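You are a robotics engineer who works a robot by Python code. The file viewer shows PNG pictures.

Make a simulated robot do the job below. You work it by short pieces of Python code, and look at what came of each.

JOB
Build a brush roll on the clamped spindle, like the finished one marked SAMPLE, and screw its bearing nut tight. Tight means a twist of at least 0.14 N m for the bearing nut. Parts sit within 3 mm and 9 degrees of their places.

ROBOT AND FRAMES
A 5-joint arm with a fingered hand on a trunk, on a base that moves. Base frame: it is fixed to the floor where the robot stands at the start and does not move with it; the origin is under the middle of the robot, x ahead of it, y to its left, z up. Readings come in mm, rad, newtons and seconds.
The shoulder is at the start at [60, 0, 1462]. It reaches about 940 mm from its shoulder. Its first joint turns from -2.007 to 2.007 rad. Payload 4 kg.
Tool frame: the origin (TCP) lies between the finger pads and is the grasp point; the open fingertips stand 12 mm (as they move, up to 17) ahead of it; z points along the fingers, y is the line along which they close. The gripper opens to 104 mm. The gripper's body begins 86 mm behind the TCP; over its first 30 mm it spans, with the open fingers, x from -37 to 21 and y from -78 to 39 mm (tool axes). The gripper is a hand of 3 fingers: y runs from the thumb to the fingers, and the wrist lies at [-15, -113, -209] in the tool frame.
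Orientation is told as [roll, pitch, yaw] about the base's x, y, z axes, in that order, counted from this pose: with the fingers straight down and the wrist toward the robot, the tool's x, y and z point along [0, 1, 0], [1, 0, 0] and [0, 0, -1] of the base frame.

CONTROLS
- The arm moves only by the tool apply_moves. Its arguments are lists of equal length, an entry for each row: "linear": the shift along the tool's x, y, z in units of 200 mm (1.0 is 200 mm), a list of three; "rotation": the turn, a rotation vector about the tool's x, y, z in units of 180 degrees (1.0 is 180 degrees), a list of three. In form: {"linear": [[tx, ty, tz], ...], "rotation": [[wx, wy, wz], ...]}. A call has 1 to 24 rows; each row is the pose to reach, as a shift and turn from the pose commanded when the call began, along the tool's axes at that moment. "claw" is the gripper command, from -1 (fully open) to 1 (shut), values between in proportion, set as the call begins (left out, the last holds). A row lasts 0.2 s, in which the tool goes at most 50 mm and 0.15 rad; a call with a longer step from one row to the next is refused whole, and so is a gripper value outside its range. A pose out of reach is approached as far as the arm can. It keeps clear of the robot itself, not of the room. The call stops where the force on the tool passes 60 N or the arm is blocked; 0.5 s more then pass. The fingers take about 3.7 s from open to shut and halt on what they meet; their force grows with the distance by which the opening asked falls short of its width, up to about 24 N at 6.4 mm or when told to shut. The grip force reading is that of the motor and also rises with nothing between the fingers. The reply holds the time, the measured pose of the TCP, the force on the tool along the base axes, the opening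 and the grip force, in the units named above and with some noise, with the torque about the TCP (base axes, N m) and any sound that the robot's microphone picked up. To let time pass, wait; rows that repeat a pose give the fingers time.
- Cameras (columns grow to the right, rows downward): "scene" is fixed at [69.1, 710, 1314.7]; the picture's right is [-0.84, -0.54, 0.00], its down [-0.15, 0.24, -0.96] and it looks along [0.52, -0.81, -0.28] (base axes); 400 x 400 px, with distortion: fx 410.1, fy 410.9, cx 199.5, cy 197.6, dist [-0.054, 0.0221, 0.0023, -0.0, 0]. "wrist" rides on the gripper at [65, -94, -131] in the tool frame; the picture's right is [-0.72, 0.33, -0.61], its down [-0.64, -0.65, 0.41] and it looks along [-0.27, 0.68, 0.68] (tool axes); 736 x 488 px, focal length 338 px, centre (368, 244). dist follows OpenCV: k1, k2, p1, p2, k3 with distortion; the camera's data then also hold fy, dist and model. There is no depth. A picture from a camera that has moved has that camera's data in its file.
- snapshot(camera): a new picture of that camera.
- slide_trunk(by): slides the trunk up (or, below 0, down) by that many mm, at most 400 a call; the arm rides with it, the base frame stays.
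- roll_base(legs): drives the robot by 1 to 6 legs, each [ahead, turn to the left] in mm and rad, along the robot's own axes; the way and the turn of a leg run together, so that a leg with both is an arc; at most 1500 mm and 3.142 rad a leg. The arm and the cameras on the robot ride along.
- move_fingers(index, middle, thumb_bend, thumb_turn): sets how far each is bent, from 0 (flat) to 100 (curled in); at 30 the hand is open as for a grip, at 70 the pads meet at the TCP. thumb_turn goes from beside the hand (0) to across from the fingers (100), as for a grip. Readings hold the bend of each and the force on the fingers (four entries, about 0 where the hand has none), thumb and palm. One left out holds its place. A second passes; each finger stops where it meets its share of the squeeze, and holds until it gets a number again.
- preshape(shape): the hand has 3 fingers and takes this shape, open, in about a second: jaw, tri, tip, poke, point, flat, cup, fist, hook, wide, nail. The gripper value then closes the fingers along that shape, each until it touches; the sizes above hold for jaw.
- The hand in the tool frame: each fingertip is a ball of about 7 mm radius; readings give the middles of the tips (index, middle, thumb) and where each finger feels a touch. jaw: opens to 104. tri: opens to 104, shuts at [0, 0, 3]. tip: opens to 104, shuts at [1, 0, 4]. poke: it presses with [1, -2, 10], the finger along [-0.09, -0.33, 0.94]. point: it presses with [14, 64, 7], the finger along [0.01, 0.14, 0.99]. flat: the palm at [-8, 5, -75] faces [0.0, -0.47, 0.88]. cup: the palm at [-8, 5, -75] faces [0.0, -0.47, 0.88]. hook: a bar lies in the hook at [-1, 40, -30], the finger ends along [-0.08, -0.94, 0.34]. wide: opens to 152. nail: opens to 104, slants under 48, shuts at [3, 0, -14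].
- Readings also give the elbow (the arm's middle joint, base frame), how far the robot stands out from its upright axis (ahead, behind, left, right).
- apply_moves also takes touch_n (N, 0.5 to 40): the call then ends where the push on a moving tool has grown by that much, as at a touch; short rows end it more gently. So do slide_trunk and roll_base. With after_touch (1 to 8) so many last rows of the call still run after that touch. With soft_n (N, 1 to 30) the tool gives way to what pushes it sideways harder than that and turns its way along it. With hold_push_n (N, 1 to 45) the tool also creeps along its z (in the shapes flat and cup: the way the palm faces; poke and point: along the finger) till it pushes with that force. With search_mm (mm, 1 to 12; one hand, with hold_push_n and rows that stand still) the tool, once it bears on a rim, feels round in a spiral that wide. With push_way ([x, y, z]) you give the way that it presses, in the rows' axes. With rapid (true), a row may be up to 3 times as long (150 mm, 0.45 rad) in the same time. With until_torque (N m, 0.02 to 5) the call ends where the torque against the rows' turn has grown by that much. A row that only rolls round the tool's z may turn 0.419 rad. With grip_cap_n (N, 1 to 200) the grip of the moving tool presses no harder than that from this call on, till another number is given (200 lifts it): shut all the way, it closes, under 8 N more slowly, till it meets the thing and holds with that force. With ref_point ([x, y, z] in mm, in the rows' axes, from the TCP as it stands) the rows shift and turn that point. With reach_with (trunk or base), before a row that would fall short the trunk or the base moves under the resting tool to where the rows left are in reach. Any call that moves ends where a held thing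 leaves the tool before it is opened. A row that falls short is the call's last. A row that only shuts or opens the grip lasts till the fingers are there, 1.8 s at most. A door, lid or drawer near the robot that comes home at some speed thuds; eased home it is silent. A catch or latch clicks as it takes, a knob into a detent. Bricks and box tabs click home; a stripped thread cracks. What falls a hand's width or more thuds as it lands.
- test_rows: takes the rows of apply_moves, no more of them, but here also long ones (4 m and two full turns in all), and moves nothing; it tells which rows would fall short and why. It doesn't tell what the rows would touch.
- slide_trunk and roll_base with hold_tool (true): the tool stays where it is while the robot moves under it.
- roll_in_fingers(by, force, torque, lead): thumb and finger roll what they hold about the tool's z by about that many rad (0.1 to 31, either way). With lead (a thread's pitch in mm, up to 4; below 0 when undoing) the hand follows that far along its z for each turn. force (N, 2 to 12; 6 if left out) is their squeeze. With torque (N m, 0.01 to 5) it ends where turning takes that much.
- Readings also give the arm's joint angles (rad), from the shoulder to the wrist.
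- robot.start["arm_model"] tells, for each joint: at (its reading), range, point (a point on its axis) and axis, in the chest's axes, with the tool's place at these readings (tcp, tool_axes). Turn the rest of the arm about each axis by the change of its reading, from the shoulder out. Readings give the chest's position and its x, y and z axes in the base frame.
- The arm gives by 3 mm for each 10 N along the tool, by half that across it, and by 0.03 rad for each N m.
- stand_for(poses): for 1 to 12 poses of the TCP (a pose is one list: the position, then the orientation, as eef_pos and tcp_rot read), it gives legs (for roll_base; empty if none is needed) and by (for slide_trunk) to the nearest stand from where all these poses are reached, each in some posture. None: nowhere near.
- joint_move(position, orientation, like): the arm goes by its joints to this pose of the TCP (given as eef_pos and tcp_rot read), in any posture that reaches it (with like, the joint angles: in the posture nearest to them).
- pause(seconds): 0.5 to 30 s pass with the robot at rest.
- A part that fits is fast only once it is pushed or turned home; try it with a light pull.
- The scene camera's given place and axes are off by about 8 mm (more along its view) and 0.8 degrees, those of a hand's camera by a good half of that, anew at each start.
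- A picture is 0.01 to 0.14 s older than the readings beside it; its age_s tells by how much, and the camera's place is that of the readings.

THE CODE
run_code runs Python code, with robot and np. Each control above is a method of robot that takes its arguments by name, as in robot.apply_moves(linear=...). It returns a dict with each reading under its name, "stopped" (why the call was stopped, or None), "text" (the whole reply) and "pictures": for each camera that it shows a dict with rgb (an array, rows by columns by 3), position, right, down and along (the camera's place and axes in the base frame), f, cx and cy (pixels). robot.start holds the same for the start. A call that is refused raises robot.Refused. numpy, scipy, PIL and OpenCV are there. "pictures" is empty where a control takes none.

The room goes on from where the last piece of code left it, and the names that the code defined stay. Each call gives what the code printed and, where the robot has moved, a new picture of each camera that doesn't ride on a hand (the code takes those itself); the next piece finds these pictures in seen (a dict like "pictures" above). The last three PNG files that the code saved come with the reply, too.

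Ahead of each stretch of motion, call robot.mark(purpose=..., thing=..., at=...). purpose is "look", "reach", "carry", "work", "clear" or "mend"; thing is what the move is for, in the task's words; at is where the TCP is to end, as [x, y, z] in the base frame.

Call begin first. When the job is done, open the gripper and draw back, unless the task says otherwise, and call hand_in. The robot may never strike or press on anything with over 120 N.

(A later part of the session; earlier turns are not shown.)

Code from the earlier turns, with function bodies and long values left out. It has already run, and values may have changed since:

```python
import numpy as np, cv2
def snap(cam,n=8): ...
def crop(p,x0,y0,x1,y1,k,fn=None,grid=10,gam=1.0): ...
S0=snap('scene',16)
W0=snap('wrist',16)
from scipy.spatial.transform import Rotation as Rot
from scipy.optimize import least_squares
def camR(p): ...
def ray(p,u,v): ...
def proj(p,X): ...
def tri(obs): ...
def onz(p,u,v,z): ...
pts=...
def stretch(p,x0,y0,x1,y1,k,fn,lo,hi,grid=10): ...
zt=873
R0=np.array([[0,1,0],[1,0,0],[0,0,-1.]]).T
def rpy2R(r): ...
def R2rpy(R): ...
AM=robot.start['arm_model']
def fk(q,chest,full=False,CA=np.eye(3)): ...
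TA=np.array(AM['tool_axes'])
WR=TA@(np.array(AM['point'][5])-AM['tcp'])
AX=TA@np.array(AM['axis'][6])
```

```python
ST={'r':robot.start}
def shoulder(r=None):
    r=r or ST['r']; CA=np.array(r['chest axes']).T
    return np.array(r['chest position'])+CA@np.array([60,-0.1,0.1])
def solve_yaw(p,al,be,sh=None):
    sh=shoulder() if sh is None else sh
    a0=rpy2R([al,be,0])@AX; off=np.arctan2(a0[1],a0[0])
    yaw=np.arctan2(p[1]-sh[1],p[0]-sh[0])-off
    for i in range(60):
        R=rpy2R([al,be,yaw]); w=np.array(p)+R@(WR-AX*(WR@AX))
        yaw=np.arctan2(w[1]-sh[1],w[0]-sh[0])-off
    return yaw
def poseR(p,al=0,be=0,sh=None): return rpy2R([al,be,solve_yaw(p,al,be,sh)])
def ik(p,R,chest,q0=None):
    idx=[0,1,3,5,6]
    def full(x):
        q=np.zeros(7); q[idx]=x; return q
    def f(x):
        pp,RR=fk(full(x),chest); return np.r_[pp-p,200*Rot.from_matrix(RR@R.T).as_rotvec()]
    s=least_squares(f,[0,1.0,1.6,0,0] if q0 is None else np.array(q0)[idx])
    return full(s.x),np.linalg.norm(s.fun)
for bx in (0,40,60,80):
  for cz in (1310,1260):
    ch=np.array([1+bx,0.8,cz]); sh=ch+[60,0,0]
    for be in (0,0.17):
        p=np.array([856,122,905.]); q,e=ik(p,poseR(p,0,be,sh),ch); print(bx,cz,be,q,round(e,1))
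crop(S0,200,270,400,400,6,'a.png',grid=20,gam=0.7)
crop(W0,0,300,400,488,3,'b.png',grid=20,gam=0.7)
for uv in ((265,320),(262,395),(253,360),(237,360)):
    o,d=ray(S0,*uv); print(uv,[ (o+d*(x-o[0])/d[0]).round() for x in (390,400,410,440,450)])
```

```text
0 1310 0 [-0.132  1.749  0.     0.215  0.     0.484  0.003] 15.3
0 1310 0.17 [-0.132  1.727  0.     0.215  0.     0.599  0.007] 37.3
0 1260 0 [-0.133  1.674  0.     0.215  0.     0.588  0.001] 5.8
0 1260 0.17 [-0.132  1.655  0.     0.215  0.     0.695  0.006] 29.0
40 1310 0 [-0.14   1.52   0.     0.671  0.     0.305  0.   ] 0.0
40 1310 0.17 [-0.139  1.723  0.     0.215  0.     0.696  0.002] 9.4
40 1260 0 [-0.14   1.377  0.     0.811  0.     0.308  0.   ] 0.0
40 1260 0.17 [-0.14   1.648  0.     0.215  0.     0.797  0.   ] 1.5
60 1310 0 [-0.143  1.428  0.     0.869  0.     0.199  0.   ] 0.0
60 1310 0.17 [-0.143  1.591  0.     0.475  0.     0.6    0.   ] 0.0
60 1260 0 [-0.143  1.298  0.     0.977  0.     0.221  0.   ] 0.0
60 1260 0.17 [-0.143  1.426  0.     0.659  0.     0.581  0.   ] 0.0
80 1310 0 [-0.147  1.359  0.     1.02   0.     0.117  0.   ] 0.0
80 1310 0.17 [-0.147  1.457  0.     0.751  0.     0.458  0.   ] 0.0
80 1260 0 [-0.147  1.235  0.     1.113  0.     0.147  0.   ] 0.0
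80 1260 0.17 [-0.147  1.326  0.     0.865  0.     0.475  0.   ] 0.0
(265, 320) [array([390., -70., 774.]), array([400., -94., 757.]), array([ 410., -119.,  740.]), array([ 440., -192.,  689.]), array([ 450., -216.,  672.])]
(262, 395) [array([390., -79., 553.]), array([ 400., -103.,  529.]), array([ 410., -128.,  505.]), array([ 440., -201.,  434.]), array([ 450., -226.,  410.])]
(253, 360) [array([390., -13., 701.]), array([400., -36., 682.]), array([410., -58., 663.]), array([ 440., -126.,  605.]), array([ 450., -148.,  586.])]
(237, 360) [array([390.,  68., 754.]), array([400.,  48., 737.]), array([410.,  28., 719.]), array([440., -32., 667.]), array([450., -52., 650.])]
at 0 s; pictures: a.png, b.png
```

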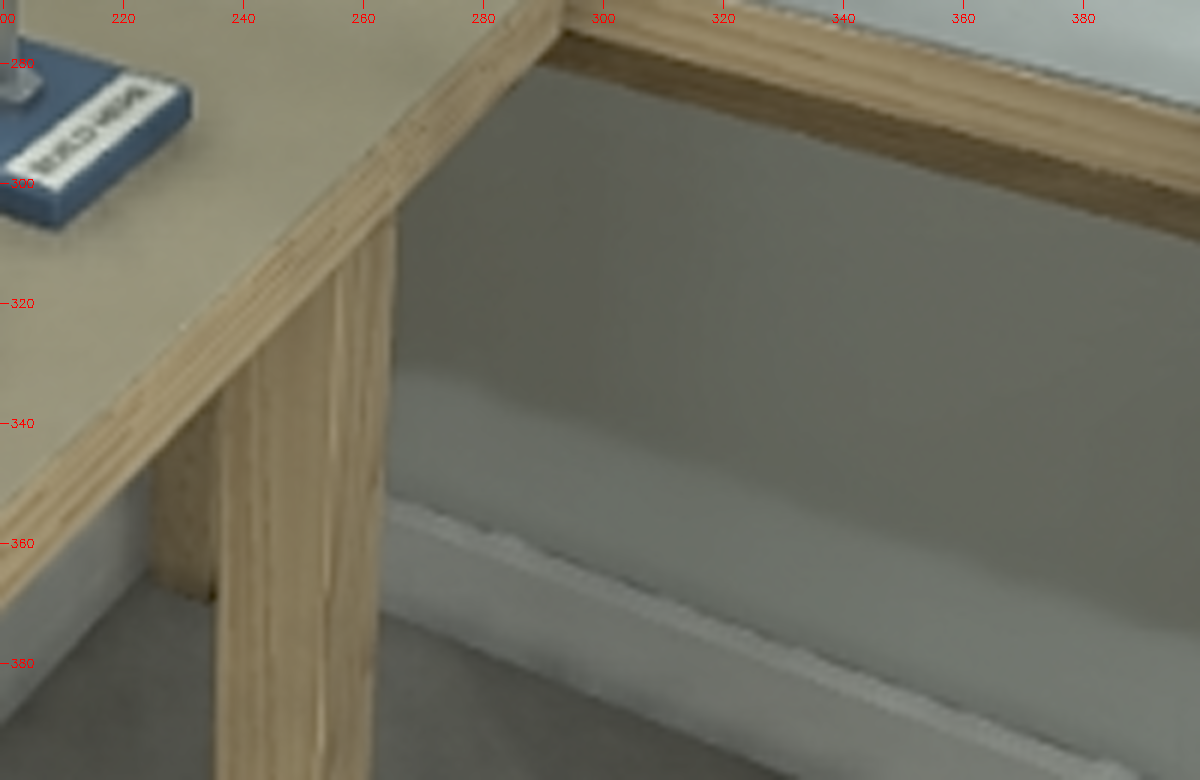

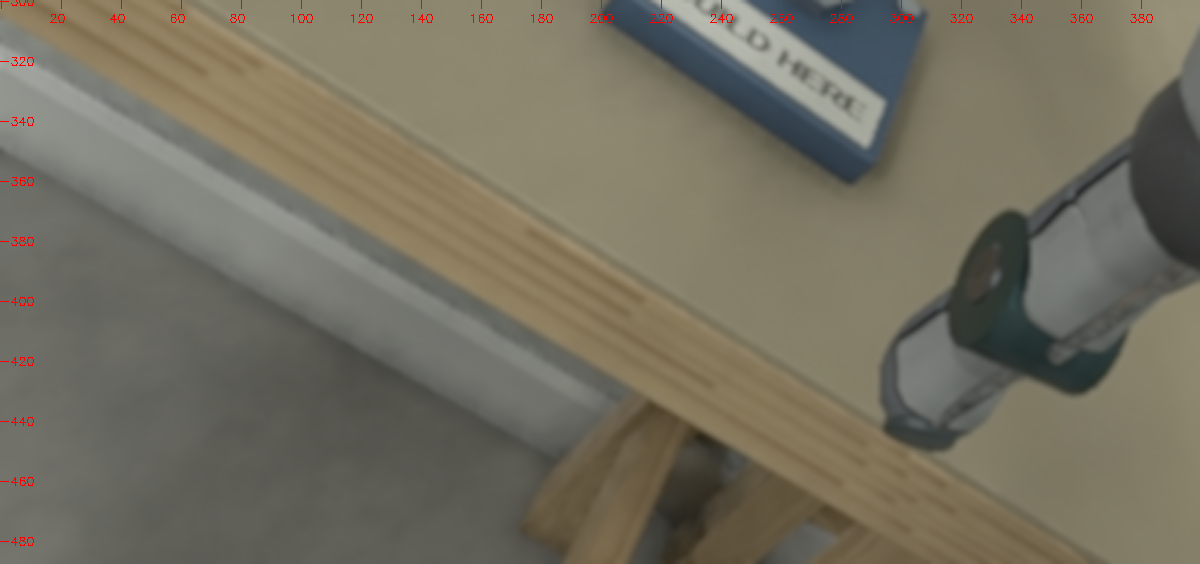

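```python
from scipy.interpolate import CubicSpline, PchipInterpolator
CMD={'p':np.array(robot.start['eef_pos'],float),'R':rpy2R(robot.start['tcp_rot'])}
LOG=[]
def upd(r,show=True,sync=False):
    ST['r']=r; LOG.append({k:v for k,v in r.items() if k!='pictures'})
    if sync or r['stopped']:
        CMD['p']=np.array(r['eef_pos'],float); CMD['R']=rpy2R(r['tcp_rot'])
    if show: print(r['text'])
    return r
def rows(poses):
    L=[];Ro=[]
    for p,R in poses:
        L.append((CMD['R'].T@(p-CMD['p'])/200).tolist()); Ro.append((Rot.from_matrix(CMD['R'].T@R).as_rotvec()/np.pi).tolist())
    return L,Ro
def cur5():
    a=R2rpy(CMD['R']); return np.r_[CMD['p'],a[0],a[1]]
def path(wps,step=35,rstep=0.1,n=None,ease=True):
    W=np.array([cur5()]+[np.r_[w,[0,0]][:5] for w in wps],float)
    d=np.maximum(np.linalg.norm(np.diff(W[:,:3],axis=0),axis=1)/step,1.7*np.abs(np.diff(W[:,3]))/rstep)
    d=np.maximum(d,np.abs(np.diff(W[:,4]))/rstep)+1e-6
    s=np.r_[0,np.cumsum(d)]; f=PchipInterpolator(s,W)
    if n is None: n=int(min(24,max(1,np.ceil(s[-1]*(1.15 if ease else 1)))))
    t=np.arange(1,n+1)/n
    if ease: t=0.5*t+0.5*(3*t*t-2*t**3)
    return [(w[:3],poseR(w[:3],w[3],w[4])) for w in f(t*s[-1])]
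def go(poses,show=True,**kw):
    L,Ro=rows(poses); r=robot.apply_moves(linear=L,rotation=Ro,**kw)
    CMD['p'],CMD['R']=np.array(poses[-1][0],float),poses[-1][1]
    return upd(r,show,sync=any(k in kw for k in('soft_n','hold_push_n')))
def test(poses):
    L,Ro=rows(poses); print(robot.test_rows(linear=L,rotation=Ro)['text'])
def claw(w): return 1-2*w/104
P=path([[375,32,1100,0.02,-0.2],[450,48,1130,0,0]]); print(len(P)); test(P)
robot.mark(purpose='reach',thing='short brush section',at=[856,122,905])
upd(robot.preshape(shape='tip'))
go(P,claw=claw(55)); print(CMD['p'],R2rpy(CMD['R']))
W1=snap('wrist'); S1=snap('scene'); R1=ST['r']
print({k:v for k,v in W1.items() if k!='rgb'})
crop(W1,0,0,736,488,2,'a.png',grid=50); crop(S1,150,60,330,240,6,'b.png')
```

```text
6
would fall short: row 2, 3, 4, 5, 6 (row 2: joint 3 at its end (1 is at the shoulder); short by 11.0 mm and 0.035 rad; another posture of the arm reaches the last pose; with reach_with the robot looks for a place from which the rows are in reach)
fingertips at the last pose, as now bent (base frame): [[507.0, 60.0, 1127.0], [510.0, 43.0, 1126.0], [391.0, 44.0, 1128.0]]
time: 0.9
eef_pos: [345.2, 25.4, 1021.2]
tcp_rot: [0.05, -0.484, -0.011]
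wrist_force: [-0.4, -0.1, 0.1]
moment: [-0.01, 0.02, 0.01]
gripper_width: 98.3
grip_force: 0.0
shape: tip
bend: [31.0, 90.0, 30.0, 97.0]
finger forces: [0.1, 0.0, 0.0, 0.0, 0.0, 0.1]
fingertips: [[1.1, 58.2, 3.0], [-9.2, -3.2, -41.2], [0.2, -59.1, 1.9]]
joint angles: [-0.033, 1.621, 0.0, 2.4, 0.0, -2.011, 0.051]
elbow: [399.4, 11.6, 1406.8]
trunk travel left (down, up): [-975.0, 15.0]
robot x, y, heading: [-2.1, -6.0, 0.002]
stands out: [469.0, 286.0, 326.0, 326.0]
chest position: [1.0, 0.8, 1461.7]
chest axes: [[1.0, 0.0, 0.0], [0.0, 1.0, -0.0001], [0.0, 0.0001, 1.0]]
time: 1.8
eef_pos: [352.5, 27.4, 1059.5]
tcp_rot: [0.037, -0.355, 0.002]
wrist_force: [-0.4, -1.1, -0.3]
moment: [0.01, 0.02, 0.01]
gripper_width: 62.6
grip_force: 9.3
shape: tip
bend: [48.0, 93.0, 43.0, 100.0]
finger forces: [0.1, 0.1, 0.1, 0.1, 0.0, 0.0]
fingertips: [[0.6, 35.1, 4.0], [-9.1, -4.0, -47.2], [-0.3, -40.4, 3.3]]
joint angles: [-0.037, 1.374, 0.0, 2.56, 0.0, -1.792, 0.04]
elbow: [400.3, 14.5, 1492.5]
out of reach, approached as far as the arm can: row 2 (row 2: joint 3 at its end (1 is at the shoulder); short by 11.0 mm and 0.035 rad)
joints allow a turn about the tool's z of: [0.0, 0.0]
trunk travel left (down, up): [-975.0, 15.0]
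robot x, y, heading: [-2.1, -6.0, 0.002]
stands out: [472.0, 286.0, 326.0, 326.0]
chest position: [1.1, 0.9, 1461.6]
chest axes: [[1.0, 0.0, -0.0001], [0.0, 1.0, -0.0001], [0.0001, 0.0001, 1.0]]
[ 450.   48. 1130.] [0.    0.    0.083]
{'position': array([ 218.9,   85.2, 1151. ]), 'right': array([ 0.102, -0.741,  0.664]), 'down': array([-0.463, -0.626, -0.627]), 'along': array([ 0.88 , -0.243, -0.407]), 'f': 337.6, 'cx': 368.0, 'cy': 244.0, 'age_s': 0.093}
at 2 s; pictures: scene, a.png, b.png
```

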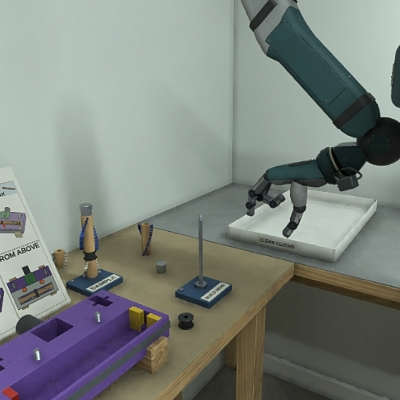

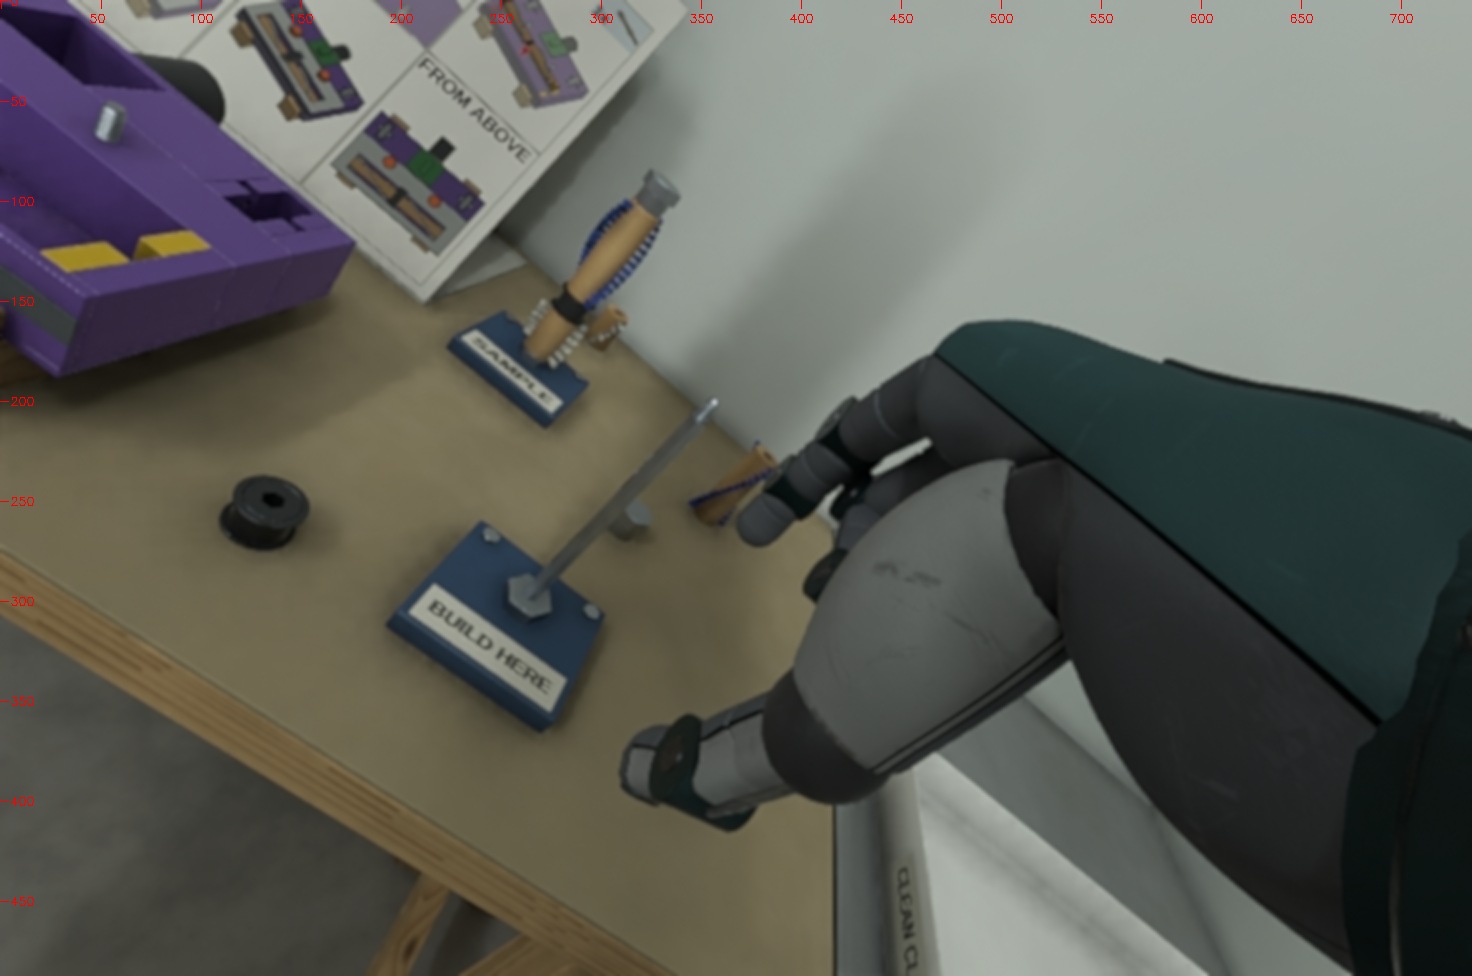

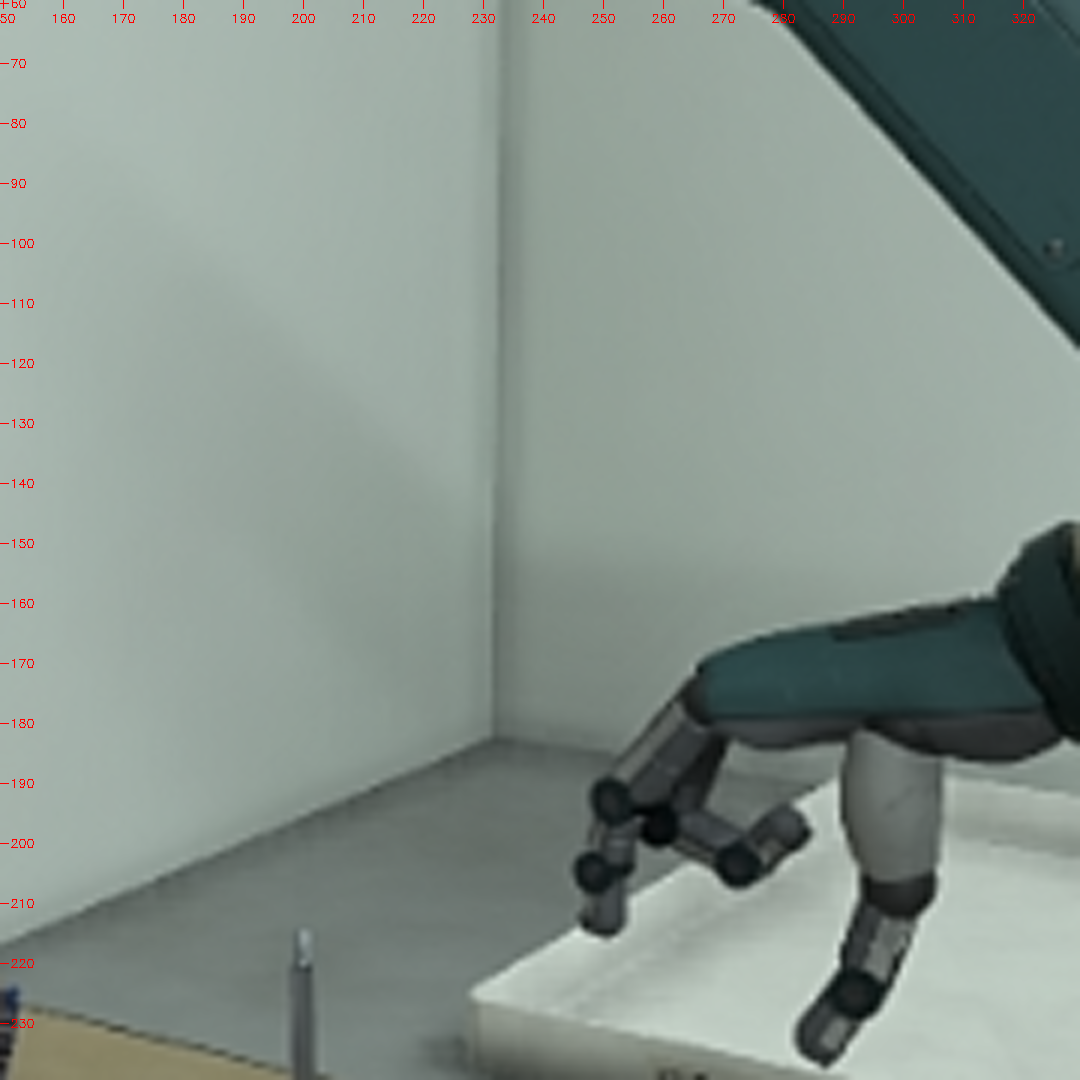

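```python
import re,json
def tips_at(lin,rot=(0,0,0)):
    t=robot.test_rows(linear=[list(map(float,np.array(lin)/200))],rotation=[list(map(float,rot))])['text']
    return np.array(json.loads(re.search(r'\(base frame\): (\[\[.*\]\])',t).group(1)))
def getcmd(n=14):
    rng=np.random.default_rng(0); F=np.array(ST['r']['fingertips']); A=[];B=[]
    for i in range(n):
        l=rng.normal(size=3); l*=300/np.linalg.norm(l)
        A.append(F+l); B.append(tips_at(l))
    A=np.vstack(A);B=np.vstack(B); R=Rot.align_vectors(B-B.mean(0),A-A.mean(0))[0].as_matrix()
    return B.mean(0)-R@A.mean(0),R
import time; t0=time.time(); p,R=getcmd(); print(p,R2rpy(R),time.time()-t0)
CMD['p'],CMD['R']=p,R
def go(poses,show=True,force=False,**kw):
    L,Ro=rows(poses); t=robot.test_rows(linear=L,rotation=Ro)['text']
    if 'would fall short' in t and 'row' in t.split('\n')[0] and not force and 'none' not in t.split('\n')[0][:30]: raise RuntimeError(t)
    r=robot.apply_moves(linear=L,rotation=Ro,**kw)
    CMD['p'],CMD['R']=np.array(poses[-1][0],float),poses[-1][1]
    upd(r,show)
    if r['stopped'] or 'out of reach' in r['text'] or any(k in kw for k in('soft_n','hold_push_n','touch_n')):
        CMD['p'],CMD['R']=getcmd()
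    return r
P=path([[425,40,1095,0.01,-0.15],[510,55,1120,0,0]]); print(len(P)); test(P)
```

```text
[ 354.605   28.661 1059.334] [ 0.038 -0.357  0.   ] 2.2947299480438232
6
would fall short: row 1, 2 (row 1: joint 3 at its end (1 is at the shoulder); short by 17.0 mm and 0.052 rad; another posture of the arm reaches the last pose; with reach_with the robot looks for a place from which the rows are in reach)
fingertips at the last pose, as now bent (base frame): [[544.0, 59.0, 1116.0], [507.0, 45.0, 1167.0], [471.0, 51.0, 1117.0]]
at 2 s; pictures: scene
```

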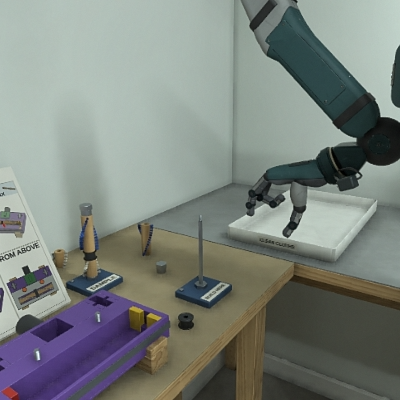

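```python
P=path([[420,40,1076,0.02,-0.28],[520,56,1115,0,0]]); print(len(P)); test(P)
go(P); print(CMD['p'],R2rpy(CMD['R'])); p,R=getcmd(); print(p,R2rpy(R))
W2=snap('wrist'); S2=snap('scene'); R2=ST['r']
print({k:v for k,v in W2.items() if k!='rgb'})
crop(W2,0,0,736,488,2,'a.png',grid=50); crop(S2,140,80,320,260,6,'b.png')
```

```text
6
every row is in reach
fingertips at the last pose, as now bent (base frame): [[554.0, 60.0, 1111.0], [517.0, 46.0, 1162.0], [481.0, 52.0, 1112.0]]
time: 3.8
eef_pos: [523.2, 56.0, 1115.1]
tcp_rot: [-0.002, -0.001, 0.087]
wrist_force: [-0.2, -1.2, -0.5]
moment: [-0.01, 0.0, 0.01]
gripper_width: 53.3
grip_force: 0.0
shape: tip
bend: [49.0, 93.0, 50.0, 100.0]
finger forces: [0.1, 0.0, 0.0, 0.0, 0.0, 0.0]
fingertips: [[0.7, 34.0, 4.2], [-9.1, -4.0, -47.2], [0.1, -35.0, 3.3]]
joint angles: [-0.086, 0.805, 0.0, 2.211, 0.0, -0.52, -0.003]
elbow: [328.4, 23.9, 1670.5]
joints allow a turn about the tool's z of: [0.0, 0.0]
trunk travel left (down, up): [-975.0, 15.0]
robot x, y, heading: [-2.1, -6.0, 0.002]
stands out: [576.0, 286.0, 326.0, 326.0]
chest position: [0.9, 0.9, 1461.7]
chest axes: [[1.0, 0.0, 0.0001], [0.0, 1.0, -0.0001], [-0.0001, 0.0001, 1.0]]
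[ 520.   56. 1115.] [0.    0.    0.087]
[ 519.835   55.417 1114.948] [-0.    -0.001  0.087]
{'position': array([ 422.7,  111.9, 1245.4]), 'right': array([ 0.389, -0.687,  0.614]), 'down': array([-0.594, -0.696, -0.403]), 'along': array([ 0.704, -0.208, -0.679]), 'f': 337.6, 'cx': 368.0, 'cy': 244.0, 'age_s': 0.086}
at 4 s; pictures: scene, a.png, b.png
```

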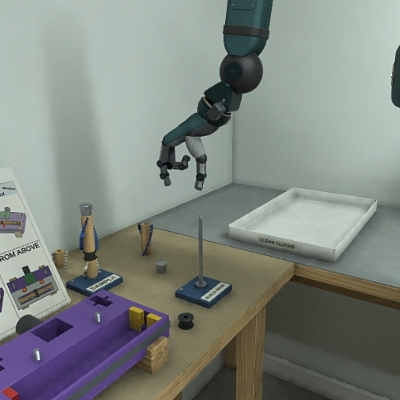

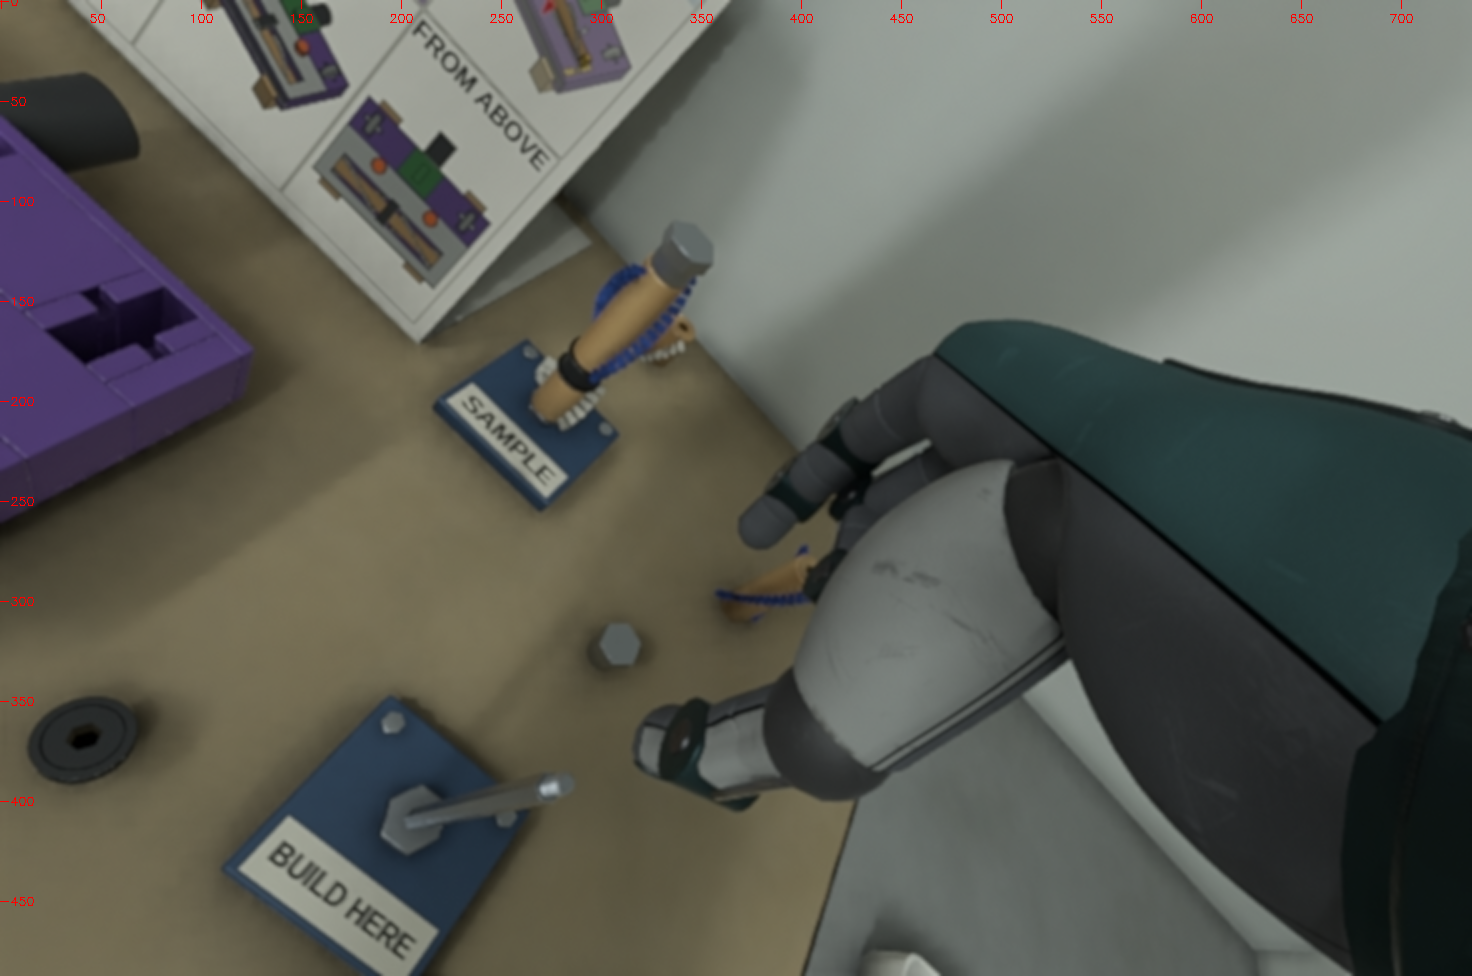

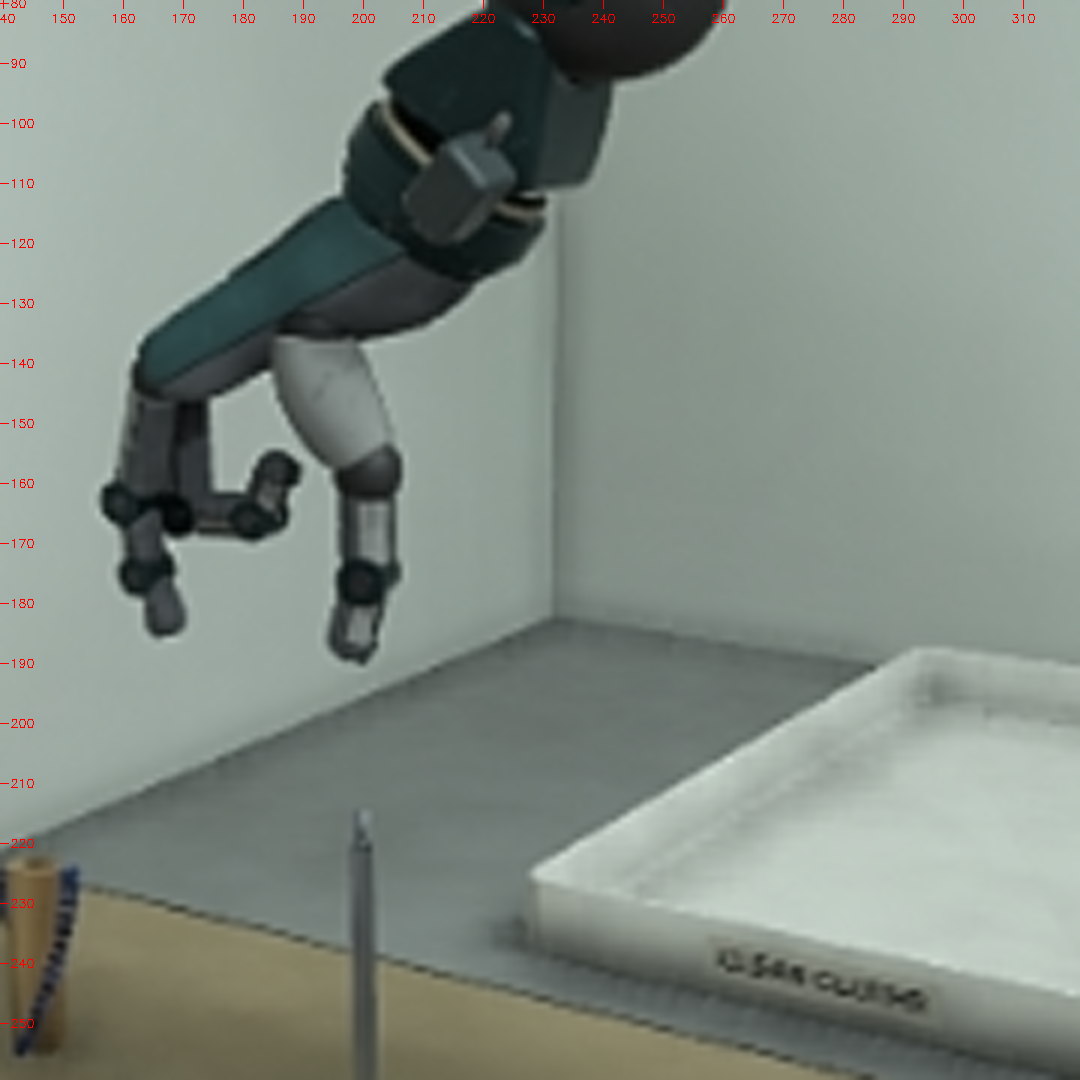

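```python
for W,r in ((W0,robot.start),(W1,R1),(W2,R2)):
    R=rpy2R(r['tcp_rot']); print(R.T@(W['position']-r['eef_pos']),(R.T@camR(W)).T.ravel())
W2b=snap('wrist',12); print(W2b['position'],W2b['along'].round(4).tolist(),W2['along'].round(4).tolist()); S2=snap('scene',12)
crop(W2b,100,290,340,488,5,'a.png',grid=10,gam=0.8)
crop(W2b,200,95,370,265,7,'b.png',grid=10,gam=0.8)
crop(W2b,180,375,300,435,11,'c.png',grid=10,gam=0.8)
```

```text
[  66.842  -94.748 -131.365] [-0.72   0.326 -0.613 -0.64  -0.653  0.405 -0.268  0.684  0.679]
[  62.917  -93.356 -129.954] [-0.719  0.325 -0.614 -0.64  -0.654  0.403 -0.27   0.683  0.678]
[  64.16   -95.132 -130.524] [-0.72   0.328 -0.612 -0.641 -0.653  0.404 -0.267  0.683  0.68 ]
[ 422.7  111.9 1245.4] [0.7041, -0.208, -0.6789] [0.7041, -0.208, -0.6789]
at 4 s; pictures: a.png, b.png, c.png
```

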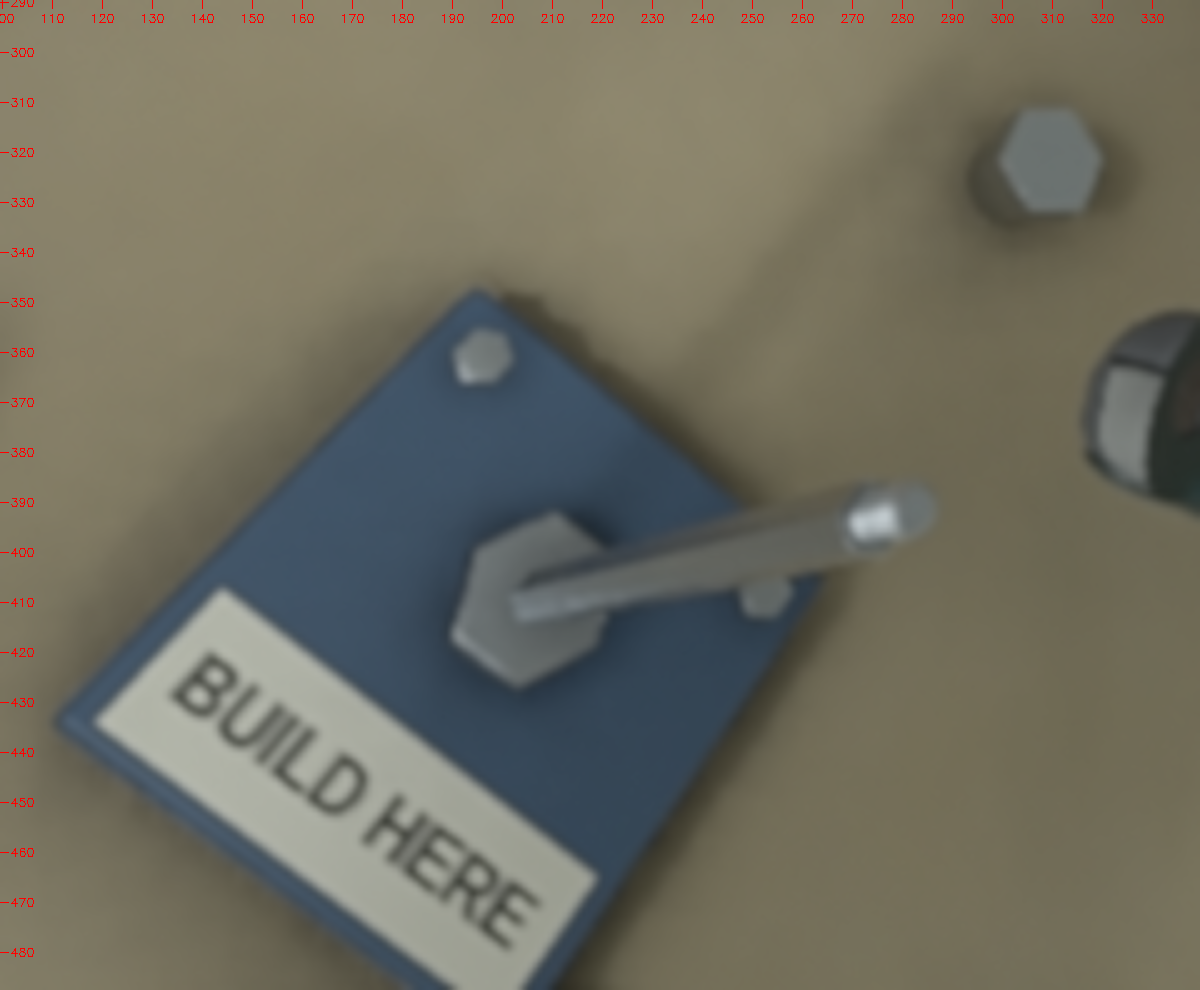

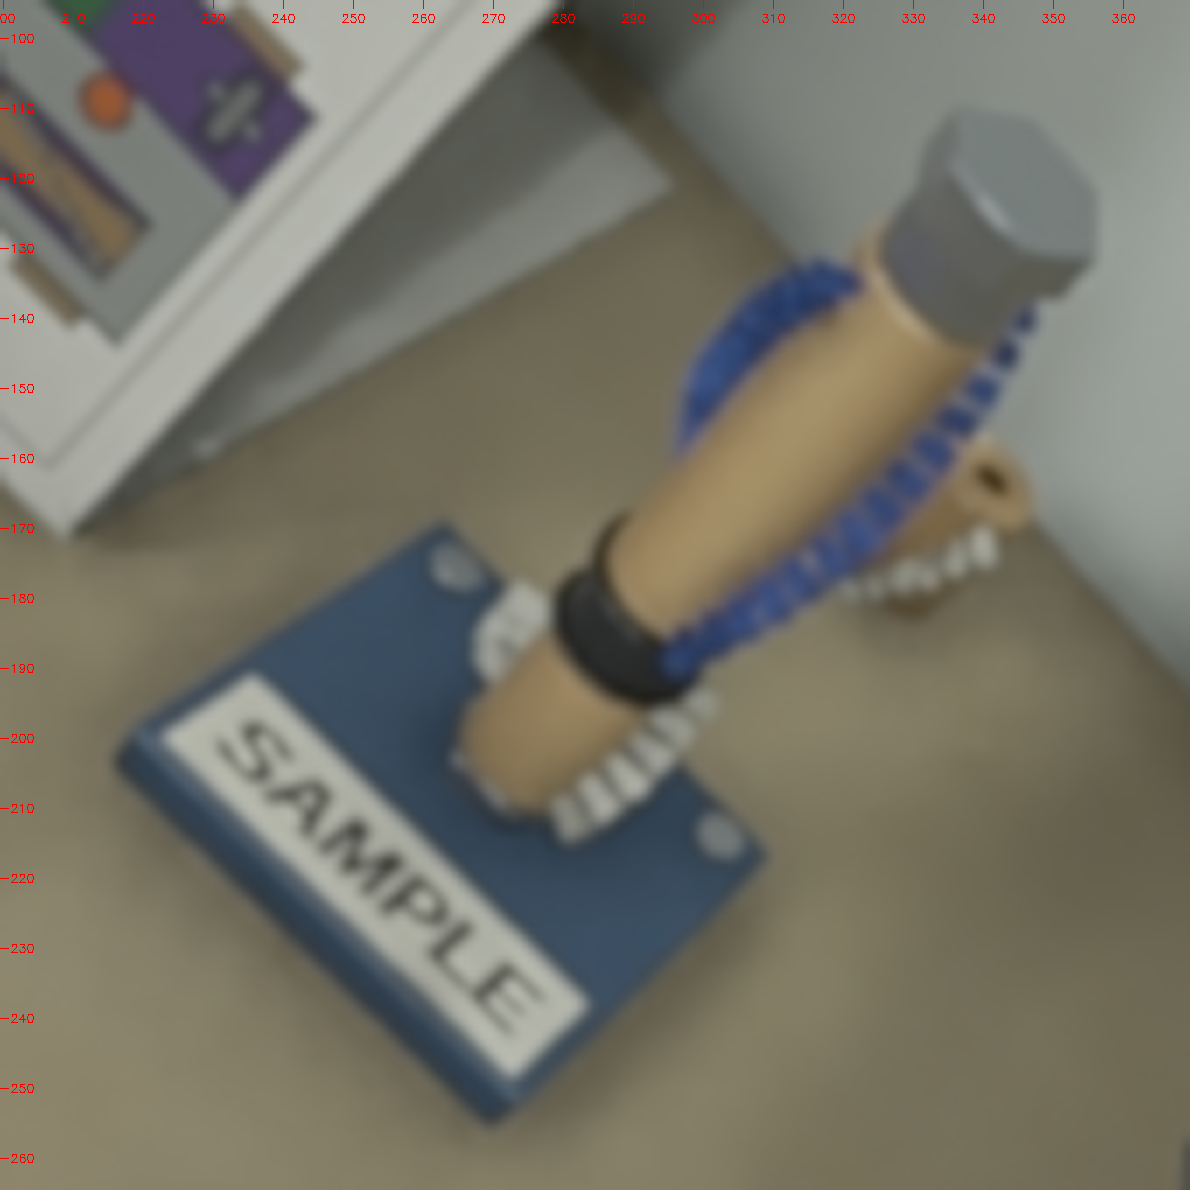

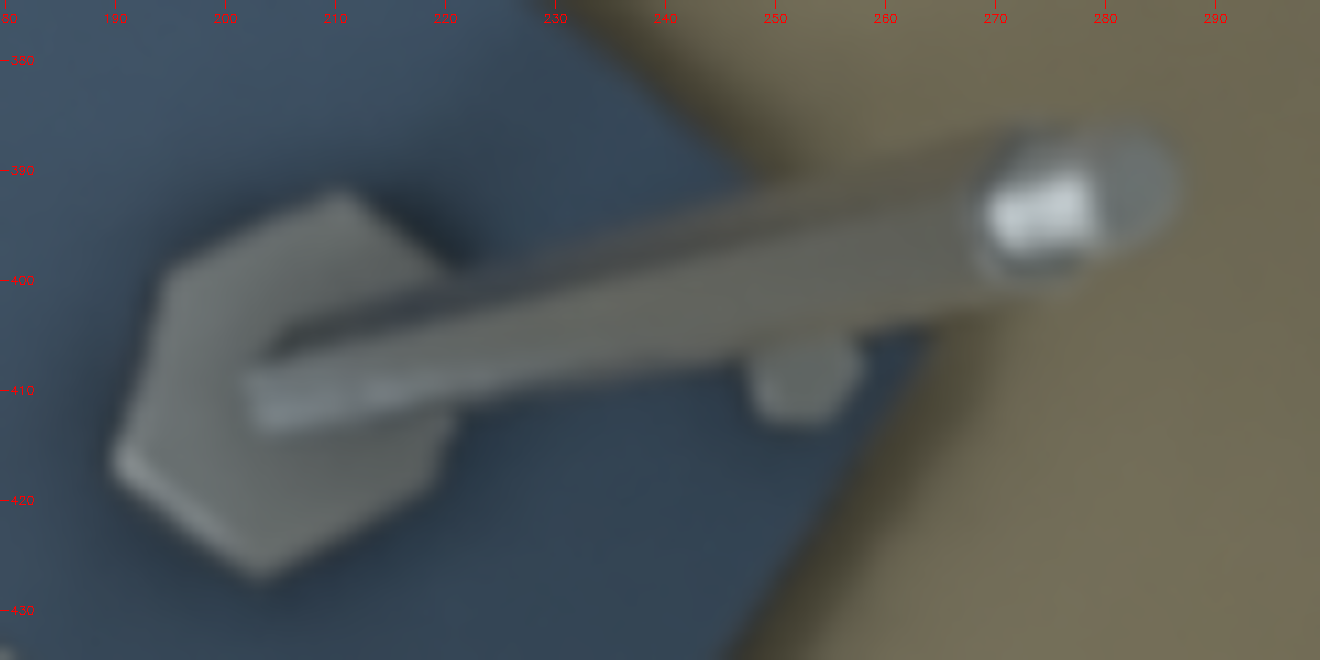

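```python
W2=W2b
from scipy.ndimage import map_coordinates, gaussian_filter1d
def samp(p,uv):
    uv=np.asarray(uv); return np.stack([map_coordinates(p['rgb'][...,c],[uv[...,1],uv[...,0]],order=1,mode='nearest') for c in range(3)],-1)
def edge(p,uv,nrm,w=2.5,sign=0):
    t=np.arange(-w,w+.01,0.1); I=samp(p,uv[:,None,:]+t[None,:,None]*nrm[:,None,:])
    G=gaussian_filter1d(I,6,axis=1,order=1,mode='nearest')*10
    g=np.linalg.norm(G,axis=2) if sign==0 else sign*G.sum(2)/1.73
    k=g.argmax(1); return t[k],g.max(1)
def quad(p,C,it=4,sign=-1,w=2.0):
    C=np.array(C,float); N=len(C)
    for _ in range(it):
        Ls=[]
        for i in range(N):
            a,b=C[i],C[(i+1)%N]; d=(b-a)/np.linalg.norm(b-a); n=np.array([d[1],-d[0]])
            if n@((a+b)/2-C.mean(0))<0: n=-n
            uv=a+np.linspace(0.2,0.8,15)[:,None]*(b-a); uv=uv[(uv[:,1]<p['rgb'].shape[0]-3)]
            if len(uv)<3: Ls.append(np.r_[n,n@a]); continue
            t,g=edge(p,uv,np.tile(n,(len(uv),1)),w,sign); e=uv+t[:,None]*n
            m=e.mean(0); nn=np.linalg.svd(e-m)[2][1]; Ls.append(np.r_[nn,nn@m])
        C=np.array([np.linalg.solve(np.array([Ls[i-1][:2],Ls[i][:2]]),[Ls[i-1][2],Ls[i][2]]) for i in range(N)])
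    return C
SA=dict(S0); SA['rgb']=(2*S0['rgb']+S1['rgb']+S2['rgb'])/4
crop(W1,180,180,400,380,5,'a.png',gam=0.8)
crop(W1,210,75,350,225,7,'b.png',gam=0.8)
crop(W2,5,335,85,405,14,'c.png',gam=0.6)
```

```text
at 4 s; pictures: a.png, b.png, c.png
```

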